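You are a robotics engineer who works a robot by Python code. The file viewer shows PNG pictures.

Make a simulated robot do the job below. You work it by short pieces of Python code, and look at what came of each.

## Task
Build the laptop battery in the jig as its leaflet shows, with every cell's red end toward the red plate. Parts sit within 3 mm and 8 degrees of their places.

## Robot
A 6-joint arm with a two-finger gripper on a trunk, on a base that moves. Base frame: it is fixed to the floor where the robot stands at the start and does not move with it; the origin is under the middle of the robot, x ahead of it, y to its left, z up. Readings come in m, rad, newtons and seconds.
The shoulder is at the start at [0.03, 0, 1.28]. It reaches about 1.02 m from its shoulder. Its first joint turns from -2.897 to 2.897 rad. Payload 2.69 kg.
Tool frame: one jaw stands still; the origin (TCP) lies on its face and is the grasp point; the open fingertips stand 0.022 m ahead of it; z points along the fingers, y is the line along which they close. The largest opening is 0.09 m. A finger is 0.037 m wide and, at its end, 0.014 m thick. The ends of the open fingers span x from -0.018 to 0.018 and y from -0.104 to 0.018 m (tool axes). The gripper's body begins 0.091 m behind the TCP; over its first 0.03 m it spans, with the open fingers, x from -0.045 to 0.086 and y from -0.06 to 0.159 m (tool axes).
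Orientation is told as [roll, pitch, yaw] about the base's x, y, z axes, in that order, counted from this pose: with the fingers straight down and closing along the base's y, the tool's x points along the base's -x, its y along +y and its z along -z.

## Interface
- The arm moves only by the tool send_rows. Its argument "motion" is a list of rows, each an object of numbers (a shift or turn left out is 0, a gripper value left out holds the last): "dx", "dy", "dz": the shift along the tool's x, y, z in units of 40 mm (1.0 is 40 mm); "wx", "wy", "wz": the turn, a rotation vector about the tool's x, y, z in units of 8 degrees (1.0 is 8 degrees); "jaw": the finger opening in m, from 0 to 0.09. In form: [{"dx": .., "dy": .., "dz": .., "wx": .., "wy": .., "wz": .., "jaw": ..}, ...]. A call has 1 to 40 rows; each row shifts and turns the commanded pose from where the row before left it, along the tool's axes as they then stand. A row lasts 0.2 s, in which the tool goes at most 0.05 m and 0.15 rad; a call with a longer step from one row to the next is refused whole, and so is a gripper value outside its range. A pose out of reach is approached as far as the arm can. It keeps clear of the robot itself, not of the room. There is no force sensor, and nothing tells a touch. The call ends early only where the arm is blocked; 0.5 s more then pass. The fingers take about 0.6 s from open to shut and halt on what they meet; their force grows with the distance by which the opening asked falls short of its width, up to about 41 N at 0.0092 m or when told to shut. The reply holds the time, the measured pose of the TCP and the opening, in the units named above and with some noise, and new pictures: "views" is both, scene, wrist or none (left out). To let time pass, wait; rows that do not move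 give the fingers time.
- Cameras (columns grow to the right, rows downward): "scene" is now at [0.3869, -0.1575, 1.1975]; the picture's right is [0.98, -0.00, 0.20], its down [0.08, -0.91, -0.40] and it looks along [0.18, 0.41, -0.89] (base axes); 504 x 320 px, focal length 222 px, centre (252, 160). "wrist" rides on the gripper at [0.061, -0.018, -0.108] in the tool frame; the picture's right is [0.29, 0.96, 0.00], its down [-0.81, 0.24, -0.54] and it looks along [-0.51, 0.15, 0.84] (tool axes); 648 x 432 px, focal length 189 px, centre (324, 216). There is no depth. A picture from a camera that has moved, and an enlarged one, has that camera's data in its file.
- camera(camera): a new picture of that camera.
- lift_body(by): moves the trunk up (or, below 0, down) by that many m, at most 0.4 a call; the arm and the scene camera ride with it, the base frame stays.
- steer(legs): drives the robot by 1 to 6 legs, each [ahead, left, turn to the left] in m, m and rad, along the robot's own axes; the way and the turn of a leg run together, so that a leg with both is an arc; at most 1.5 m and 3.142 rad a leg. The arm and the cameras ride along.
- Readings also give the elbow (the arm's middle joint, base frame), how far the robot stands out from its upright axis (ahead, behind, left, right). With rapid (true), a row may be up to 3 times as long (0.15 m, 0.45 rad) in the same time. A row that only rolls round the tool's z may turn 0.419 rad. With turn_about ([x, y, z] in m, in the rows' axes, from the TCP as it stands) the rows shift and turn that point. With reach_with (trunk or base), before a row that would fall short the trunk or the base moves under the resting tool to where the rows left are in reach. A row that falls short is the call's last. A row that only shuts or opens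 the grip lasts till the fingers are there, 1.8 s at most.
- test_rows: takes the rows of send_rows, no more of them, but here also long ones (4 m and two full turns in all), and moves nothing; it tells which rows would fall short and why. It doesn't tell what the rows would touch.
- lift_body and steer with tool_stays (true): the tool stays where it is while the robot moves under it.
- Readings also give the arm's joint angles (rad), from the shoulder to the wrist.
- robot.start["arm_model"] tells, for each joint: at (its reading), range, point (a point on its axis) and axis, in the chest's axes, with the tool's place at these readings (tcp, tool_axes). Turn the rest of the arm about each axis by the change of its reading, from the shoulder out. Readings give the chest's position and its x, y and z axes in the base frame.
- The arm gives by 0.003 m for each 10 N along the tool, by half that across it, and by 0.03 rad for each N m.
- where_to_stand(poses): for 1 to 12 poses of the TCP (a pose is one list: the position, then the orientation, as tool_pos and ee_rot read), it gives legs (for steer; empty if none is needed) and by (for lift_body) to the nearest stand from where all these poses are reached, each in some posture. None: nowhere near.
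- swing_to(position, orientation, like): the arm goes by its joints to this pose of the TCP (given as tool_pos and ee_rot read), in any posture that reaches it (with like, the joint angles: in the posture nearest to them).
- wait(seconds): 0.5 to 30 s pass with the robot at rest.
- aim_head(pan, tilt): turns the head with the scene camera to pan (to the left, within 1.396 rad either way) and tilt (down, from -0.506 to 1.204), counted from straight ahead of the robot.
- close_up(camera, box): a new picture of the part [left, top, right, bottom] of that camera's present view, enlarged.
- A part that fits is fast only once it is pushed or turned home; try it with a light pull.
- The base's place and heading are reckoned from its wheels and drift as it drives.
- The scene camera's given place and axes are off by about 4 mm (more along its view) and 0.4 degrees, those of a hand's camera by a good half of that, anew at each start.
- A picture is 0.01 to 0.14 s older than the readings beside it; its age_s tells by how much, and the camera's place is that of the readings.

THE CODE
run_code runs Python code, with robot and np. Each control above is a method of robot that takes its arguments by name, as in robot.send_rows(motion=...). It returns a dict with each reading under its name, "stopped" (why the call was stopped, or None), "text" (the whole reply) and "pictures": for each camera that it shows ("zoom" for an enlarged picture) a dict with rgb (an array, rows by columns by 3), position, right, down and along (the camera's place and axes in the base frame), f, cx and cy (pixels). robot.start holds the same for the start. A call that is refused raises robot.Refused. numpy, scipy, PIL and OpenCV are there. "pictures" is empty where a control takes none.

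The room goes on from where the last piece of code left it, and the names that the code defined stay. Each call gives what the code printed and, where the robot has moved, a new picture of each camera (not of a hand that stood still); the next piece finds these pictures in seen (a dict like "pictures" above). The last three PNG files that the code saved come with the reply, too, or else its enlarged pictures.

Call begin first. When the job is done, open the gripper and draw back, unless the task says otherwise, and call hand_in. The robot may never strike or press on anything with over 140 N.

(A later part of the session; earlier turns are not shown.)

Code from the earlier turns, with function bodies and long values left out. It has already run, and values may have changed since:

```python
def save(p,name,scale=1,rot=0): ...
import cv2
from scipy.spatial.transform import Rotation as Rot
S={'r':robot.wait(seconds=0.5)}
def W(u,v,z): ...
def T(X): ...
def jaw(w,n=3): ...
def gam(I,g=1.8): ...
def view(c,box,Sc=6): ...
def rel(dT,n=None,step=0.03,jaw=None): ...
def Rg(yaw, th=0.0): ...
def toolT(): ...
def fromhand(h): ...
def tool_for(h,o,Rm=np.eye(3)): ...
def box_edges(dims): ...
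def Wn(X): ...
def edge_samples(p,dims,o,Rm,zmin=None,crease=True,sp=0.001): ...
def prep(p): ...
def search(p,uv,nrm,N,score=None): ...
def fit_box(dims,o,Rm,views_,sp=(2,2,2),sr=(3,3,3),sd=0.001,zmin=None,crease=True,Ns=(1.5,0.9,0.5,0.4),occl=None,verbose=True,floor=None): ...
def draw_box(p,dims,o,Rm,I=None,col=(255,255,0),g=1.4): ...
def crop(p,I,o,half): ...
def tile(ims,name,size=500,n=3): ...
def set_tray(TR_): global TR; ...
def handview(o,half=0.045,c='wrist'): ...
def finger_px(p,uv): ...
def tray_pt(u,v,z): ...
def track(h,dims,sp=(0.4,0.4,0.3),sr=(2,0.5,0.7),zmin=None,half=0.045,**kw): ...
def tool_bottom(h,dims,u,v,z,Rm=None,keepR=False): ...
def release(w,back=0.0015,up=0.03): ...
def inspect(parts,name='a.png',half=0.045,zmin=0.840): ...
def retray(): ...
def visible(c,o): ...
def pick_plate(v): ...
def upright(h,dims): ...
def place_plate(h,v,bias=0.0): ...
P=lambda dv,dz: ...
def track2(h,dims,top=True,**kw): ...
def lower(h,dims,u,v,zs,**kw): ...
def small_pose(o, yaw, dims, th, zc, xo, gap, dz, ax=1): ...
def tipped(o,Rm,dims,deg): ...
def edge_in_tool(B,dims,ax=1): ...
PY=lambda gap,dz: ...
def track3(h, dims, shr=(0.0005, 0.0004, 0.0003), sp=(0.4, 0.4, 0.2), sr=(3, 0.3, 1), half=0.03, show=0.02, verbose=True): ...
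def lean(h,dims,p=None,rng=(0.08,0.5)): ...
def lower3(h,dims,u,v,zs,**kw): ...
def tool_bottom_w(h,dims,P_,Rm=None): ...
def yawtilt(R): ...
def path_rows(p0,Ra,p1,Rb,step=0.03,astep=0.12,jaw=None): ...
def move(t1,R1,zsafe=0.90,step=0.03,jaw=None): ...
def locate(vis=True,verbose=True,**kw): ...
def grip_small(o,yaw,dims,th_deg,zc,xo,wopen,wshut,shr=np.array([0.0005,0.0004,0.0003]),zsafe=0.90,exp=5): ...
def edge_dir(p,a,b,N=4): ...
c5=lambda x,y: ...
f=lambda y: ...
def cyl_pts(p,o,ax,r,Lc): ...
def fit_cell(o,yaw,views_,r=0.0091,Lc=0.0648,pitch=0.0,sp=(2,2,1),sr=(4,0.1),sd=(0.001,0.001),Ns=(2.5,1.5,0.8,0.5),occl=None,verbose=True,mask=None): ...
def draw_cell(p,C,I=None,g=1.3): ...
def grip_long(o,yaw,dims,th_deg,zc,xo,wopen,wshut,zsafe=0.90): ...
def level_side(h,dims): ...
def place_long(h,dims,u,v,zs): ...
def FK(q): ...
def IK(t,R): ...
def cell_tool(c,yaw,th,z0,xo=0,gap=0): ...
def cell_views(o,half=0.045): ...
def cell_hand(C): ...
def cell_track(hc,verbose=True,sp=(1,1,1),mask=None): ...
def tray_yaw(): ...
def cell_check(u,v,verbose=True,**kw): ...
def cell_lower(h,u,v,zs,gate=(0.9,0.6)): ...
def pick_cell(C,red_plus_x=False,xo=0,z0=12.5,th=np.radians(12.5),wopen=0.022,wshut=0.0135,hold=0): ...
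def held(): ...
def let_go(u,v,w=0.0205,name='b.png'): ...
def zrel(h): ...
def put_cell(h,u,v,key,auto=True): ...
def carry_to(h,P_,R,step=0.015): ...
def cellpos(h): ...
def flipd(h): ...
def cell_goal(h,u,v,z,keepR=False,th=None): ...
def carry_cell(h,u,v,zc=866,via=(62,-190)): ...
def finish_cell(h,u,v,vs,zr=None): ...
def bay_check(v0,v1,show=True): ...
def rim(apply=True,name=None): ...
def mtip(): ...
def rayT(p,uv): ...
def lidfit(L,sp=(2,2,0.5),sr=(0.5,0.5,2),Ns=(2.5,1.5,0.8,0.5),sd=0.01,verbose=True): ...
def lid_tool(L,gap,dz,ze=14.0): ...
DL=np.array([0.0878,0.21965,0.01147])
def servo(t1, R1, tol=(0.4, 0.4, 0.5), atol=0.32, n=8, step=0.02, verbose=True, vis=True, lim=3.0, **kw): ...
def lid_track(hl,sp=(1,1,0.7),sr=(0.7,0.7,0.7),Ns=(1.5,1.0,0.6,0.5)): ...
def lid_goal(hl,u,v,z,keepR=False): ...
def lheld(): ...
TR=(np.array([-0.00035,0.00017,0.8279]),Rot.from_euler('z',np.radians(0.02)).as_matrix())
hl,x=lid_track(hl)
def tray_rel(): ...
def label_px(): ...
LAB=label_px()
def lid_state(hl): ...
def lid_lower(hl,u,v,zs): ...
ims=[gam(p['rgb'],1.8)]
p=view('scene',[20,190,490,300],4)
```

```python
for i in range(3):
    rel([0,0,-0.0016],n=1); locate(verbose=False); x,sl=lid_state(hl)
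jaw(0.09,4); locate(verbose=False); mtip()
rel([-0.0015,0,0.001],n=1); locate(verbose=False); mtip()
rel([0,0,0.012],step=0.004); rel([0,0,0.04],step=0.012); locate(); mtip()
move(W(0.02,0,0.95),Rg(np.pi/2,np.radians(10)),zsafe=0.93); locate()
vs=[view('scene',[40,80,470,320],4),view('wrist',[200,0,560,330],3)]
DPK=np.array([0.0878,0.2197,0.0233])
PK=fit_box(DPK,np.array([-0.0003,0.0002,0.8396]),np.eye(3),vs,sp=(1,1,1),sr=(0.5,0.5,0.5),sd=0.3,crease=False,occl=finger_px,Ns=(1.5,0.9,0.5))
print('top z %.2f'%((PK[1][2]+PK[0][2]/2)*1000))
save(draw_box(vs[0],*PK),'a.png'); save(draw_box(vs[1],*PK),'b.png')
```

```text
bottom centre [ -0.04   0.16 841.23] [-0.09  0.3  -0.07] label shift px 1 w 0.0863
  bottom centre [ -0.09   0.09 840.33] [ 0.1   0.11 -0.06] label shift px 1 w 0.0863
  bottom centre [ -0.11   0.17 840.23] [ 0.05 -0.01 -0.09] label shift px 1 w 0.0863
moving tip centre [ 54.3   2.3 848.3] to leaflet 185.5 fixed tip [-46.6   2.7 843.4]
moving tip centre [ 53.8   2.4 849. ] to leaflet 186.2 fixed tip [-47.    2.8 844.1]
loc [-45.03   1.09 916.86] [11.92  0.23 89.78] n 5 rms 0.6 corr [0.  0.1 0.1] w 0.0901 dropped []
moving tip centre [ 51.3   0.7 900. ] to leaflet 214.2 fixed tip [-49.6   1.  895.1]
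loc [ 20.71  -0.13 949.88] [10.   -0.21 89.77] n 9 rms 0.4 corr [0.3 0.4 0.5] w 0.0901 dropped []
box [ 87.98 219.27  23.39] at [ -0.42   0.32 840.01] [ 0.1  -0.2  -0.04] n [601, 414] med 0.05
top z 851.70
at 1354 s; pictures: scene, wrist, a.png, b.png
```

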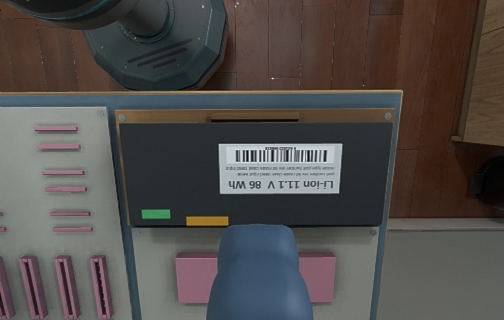

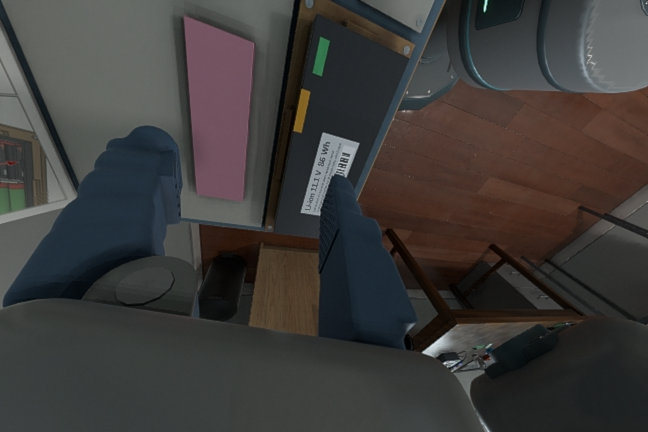

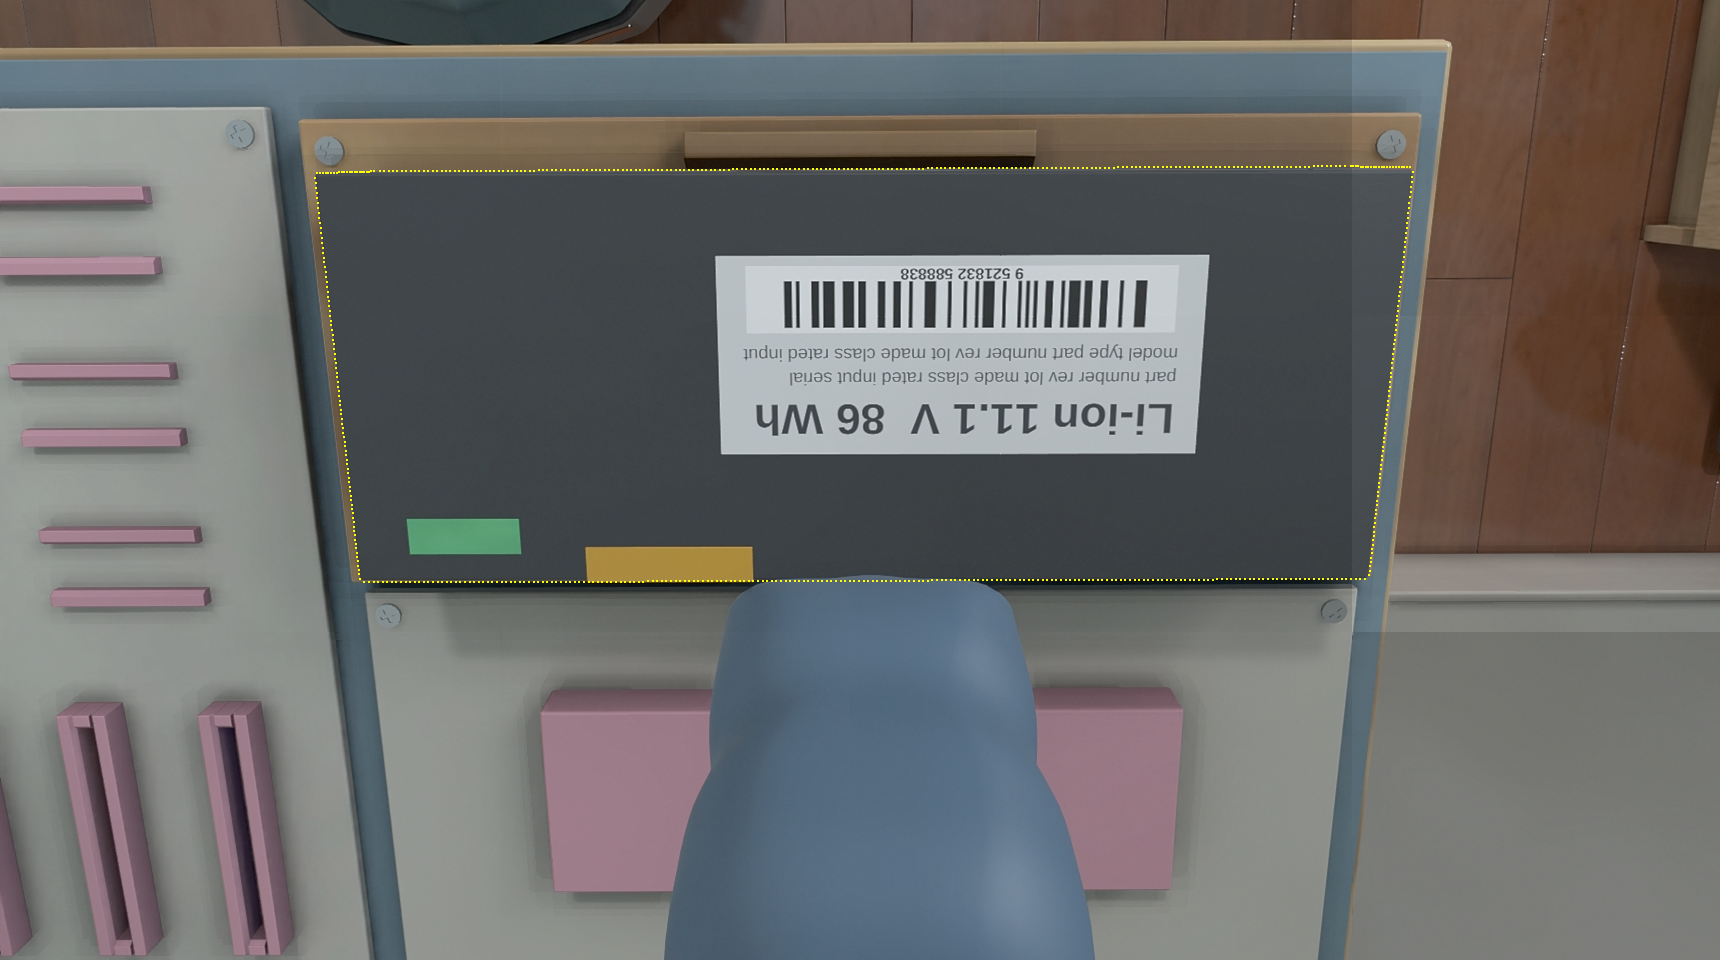

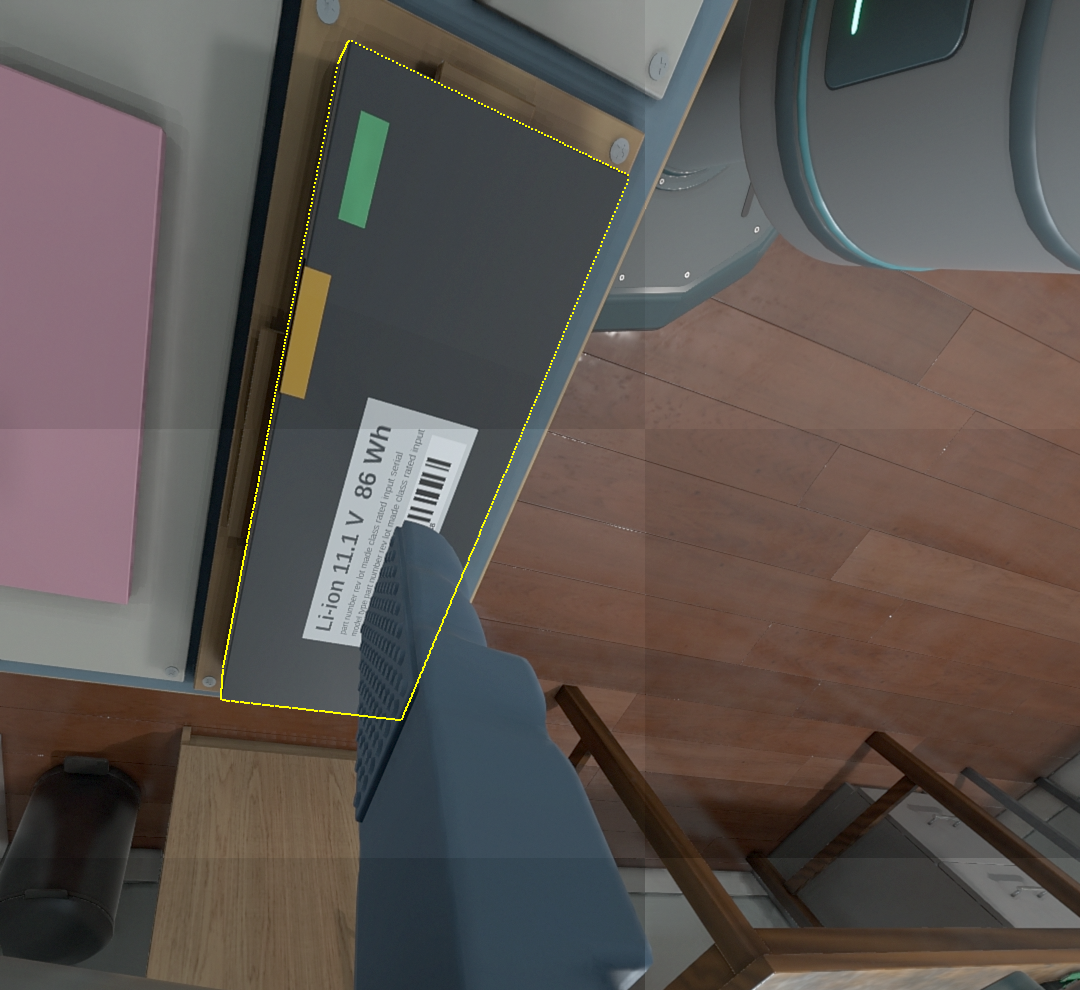

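```python
move(W(0.0,-0.06,1.06),Rg(0,np.radians(12)),zsafe=1.04)
move(W(-0.02,-0.10,1.07),Rg(-np.pi/2,np.radians(20)),zsafe=1.06); S['r']=robot.wait(seconds=2); locate()
p=view('scene',[0,0,504,320],3); save(p,'a.png')
p=view('wrist',[280,0,648,340],4); save(gam(p['rgb'],1.3),'b.png',1,90)
print(S['r']['text'])
```

```text
loc [ -19.61  -99.83 1069.42] [ 20.2    0.34 -89.84] n 19 rms 0.8 corr [0.  0.3 0.4] w 0.0901 dropped []
time: 1364.8
tool_pos: [0.4445, 0.1372, 1.0688]
ee_rot: [0.352, 0.005, -1.868]
width: 0.0901
joint angles: [-0.445, -0.099, 0.0, 1.943, -0.269, 1.044, 2.421]
elbow: [0.0311, 0.0013, 1.3584]
trunk travel left (down, up): [-0.018, 0.522]
robot x, y, heading: [0.0004, 0.0013, 0.005]
stands out: [0.527, 0.27, 0.27, 0.27]
chest position: [0.0008, 0.0001, 0.9484]
chest axes: [[1.0, 0.0, -0.0015], [0.0, 1.0, -0.0005], [0.0015, 0.0005, 1.0]]
head pan, tilt: [0.002, 0.353]
at 1365 s; pictures: scene, wrist, a.png, b.png
```

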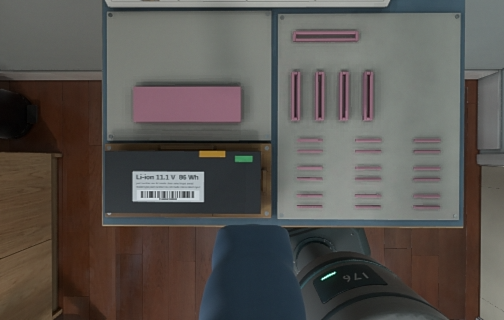

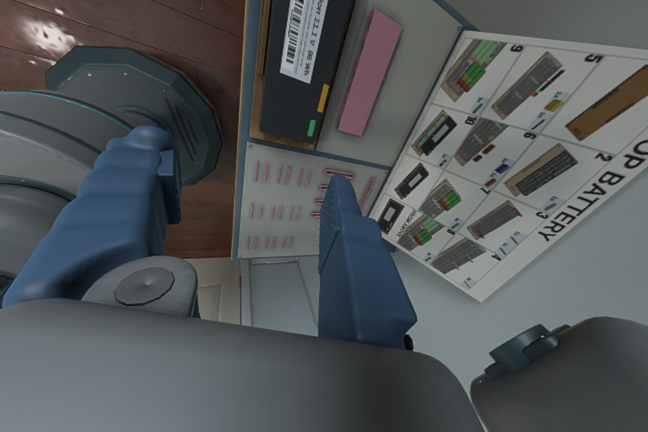

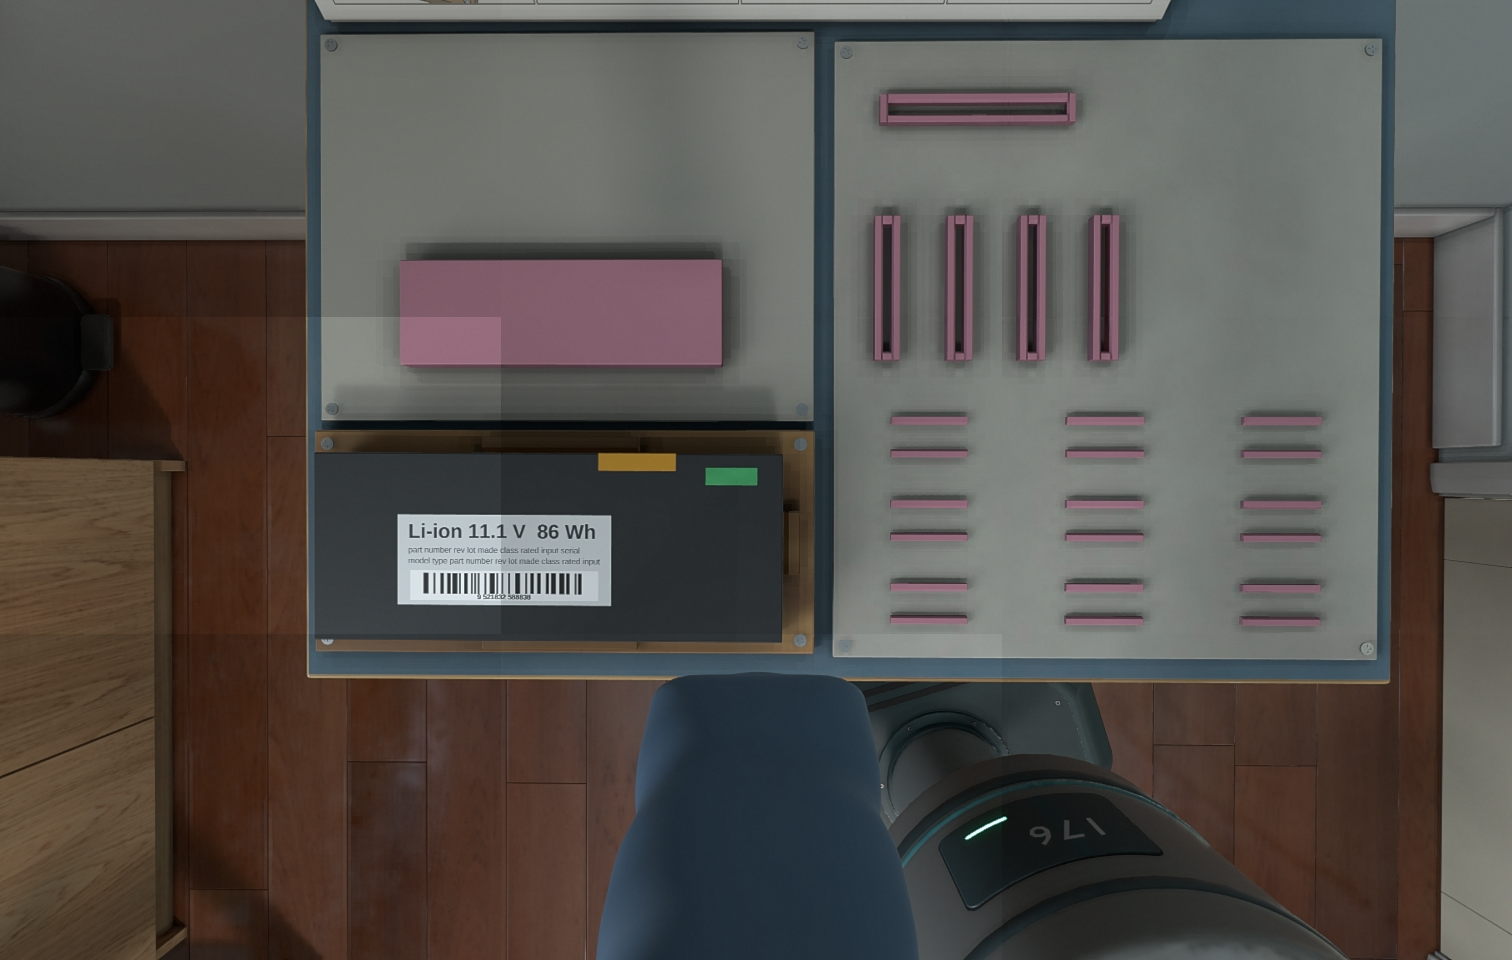

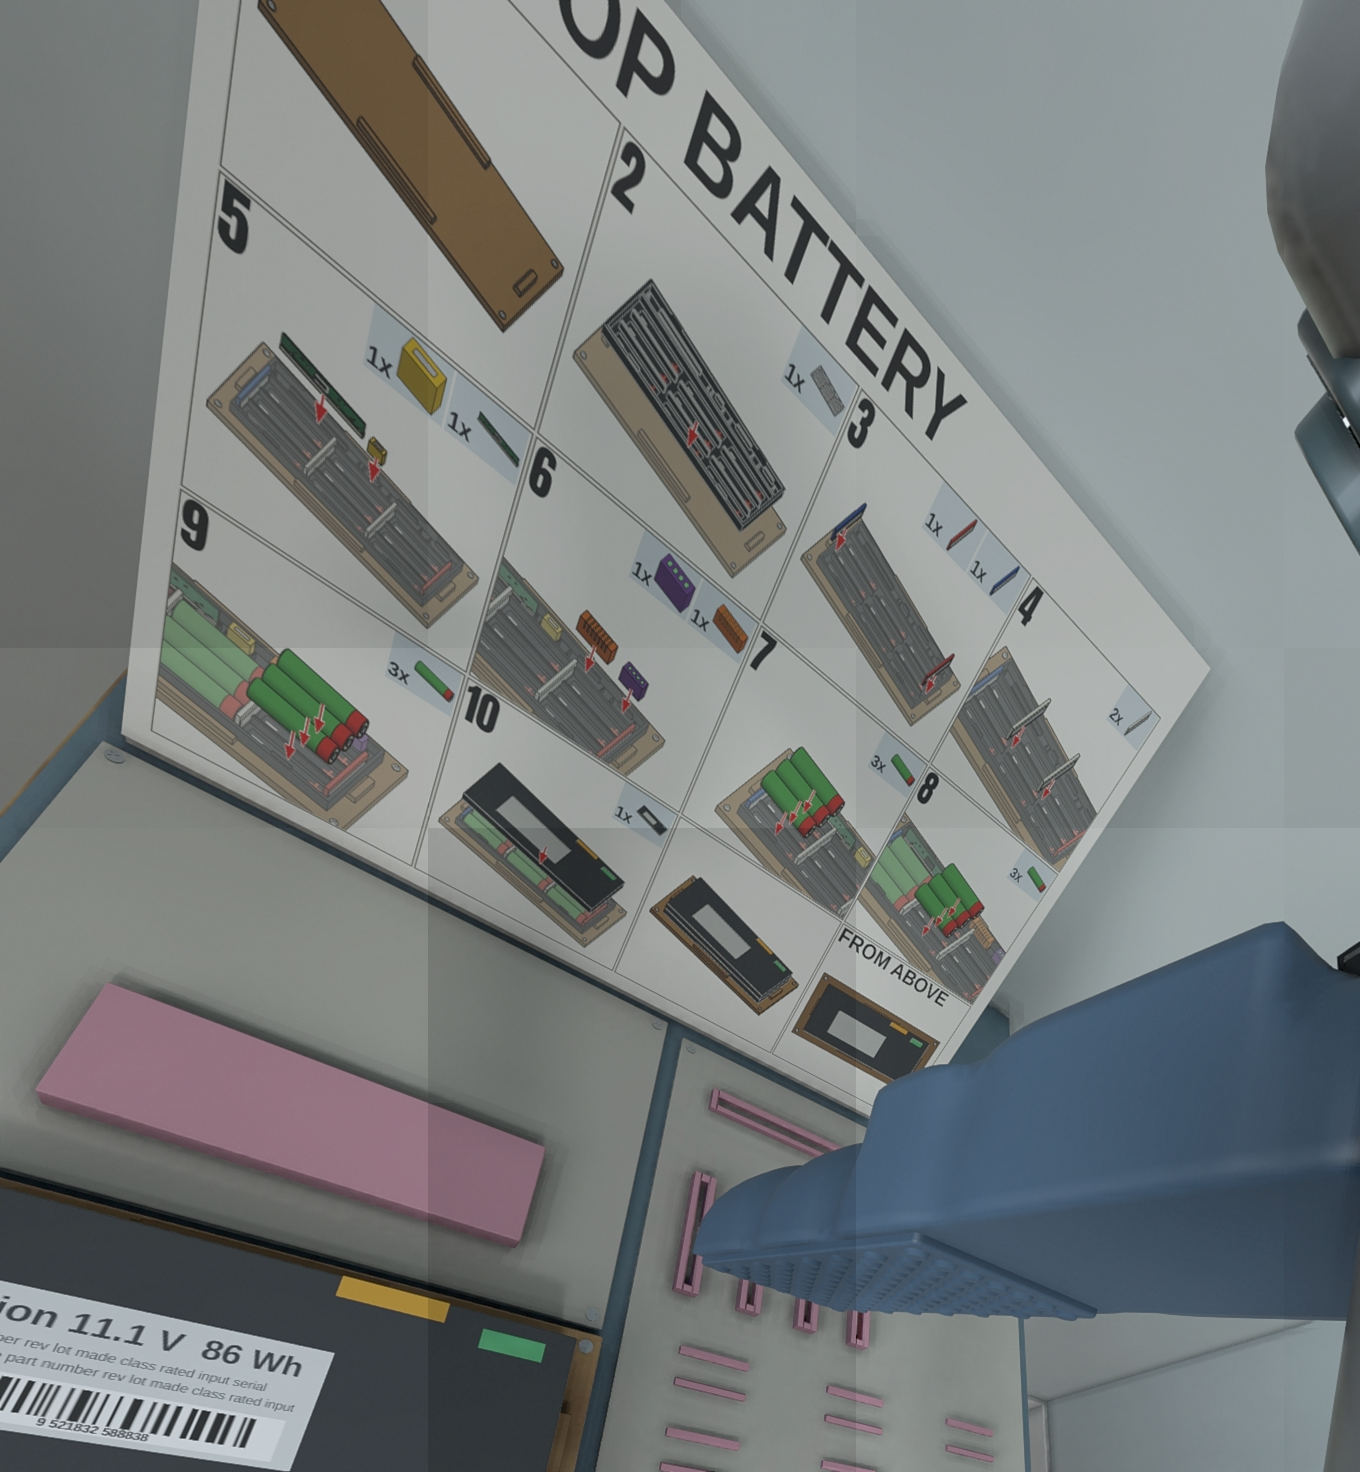

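Request:
hand_in()

```text
Handed in.
```

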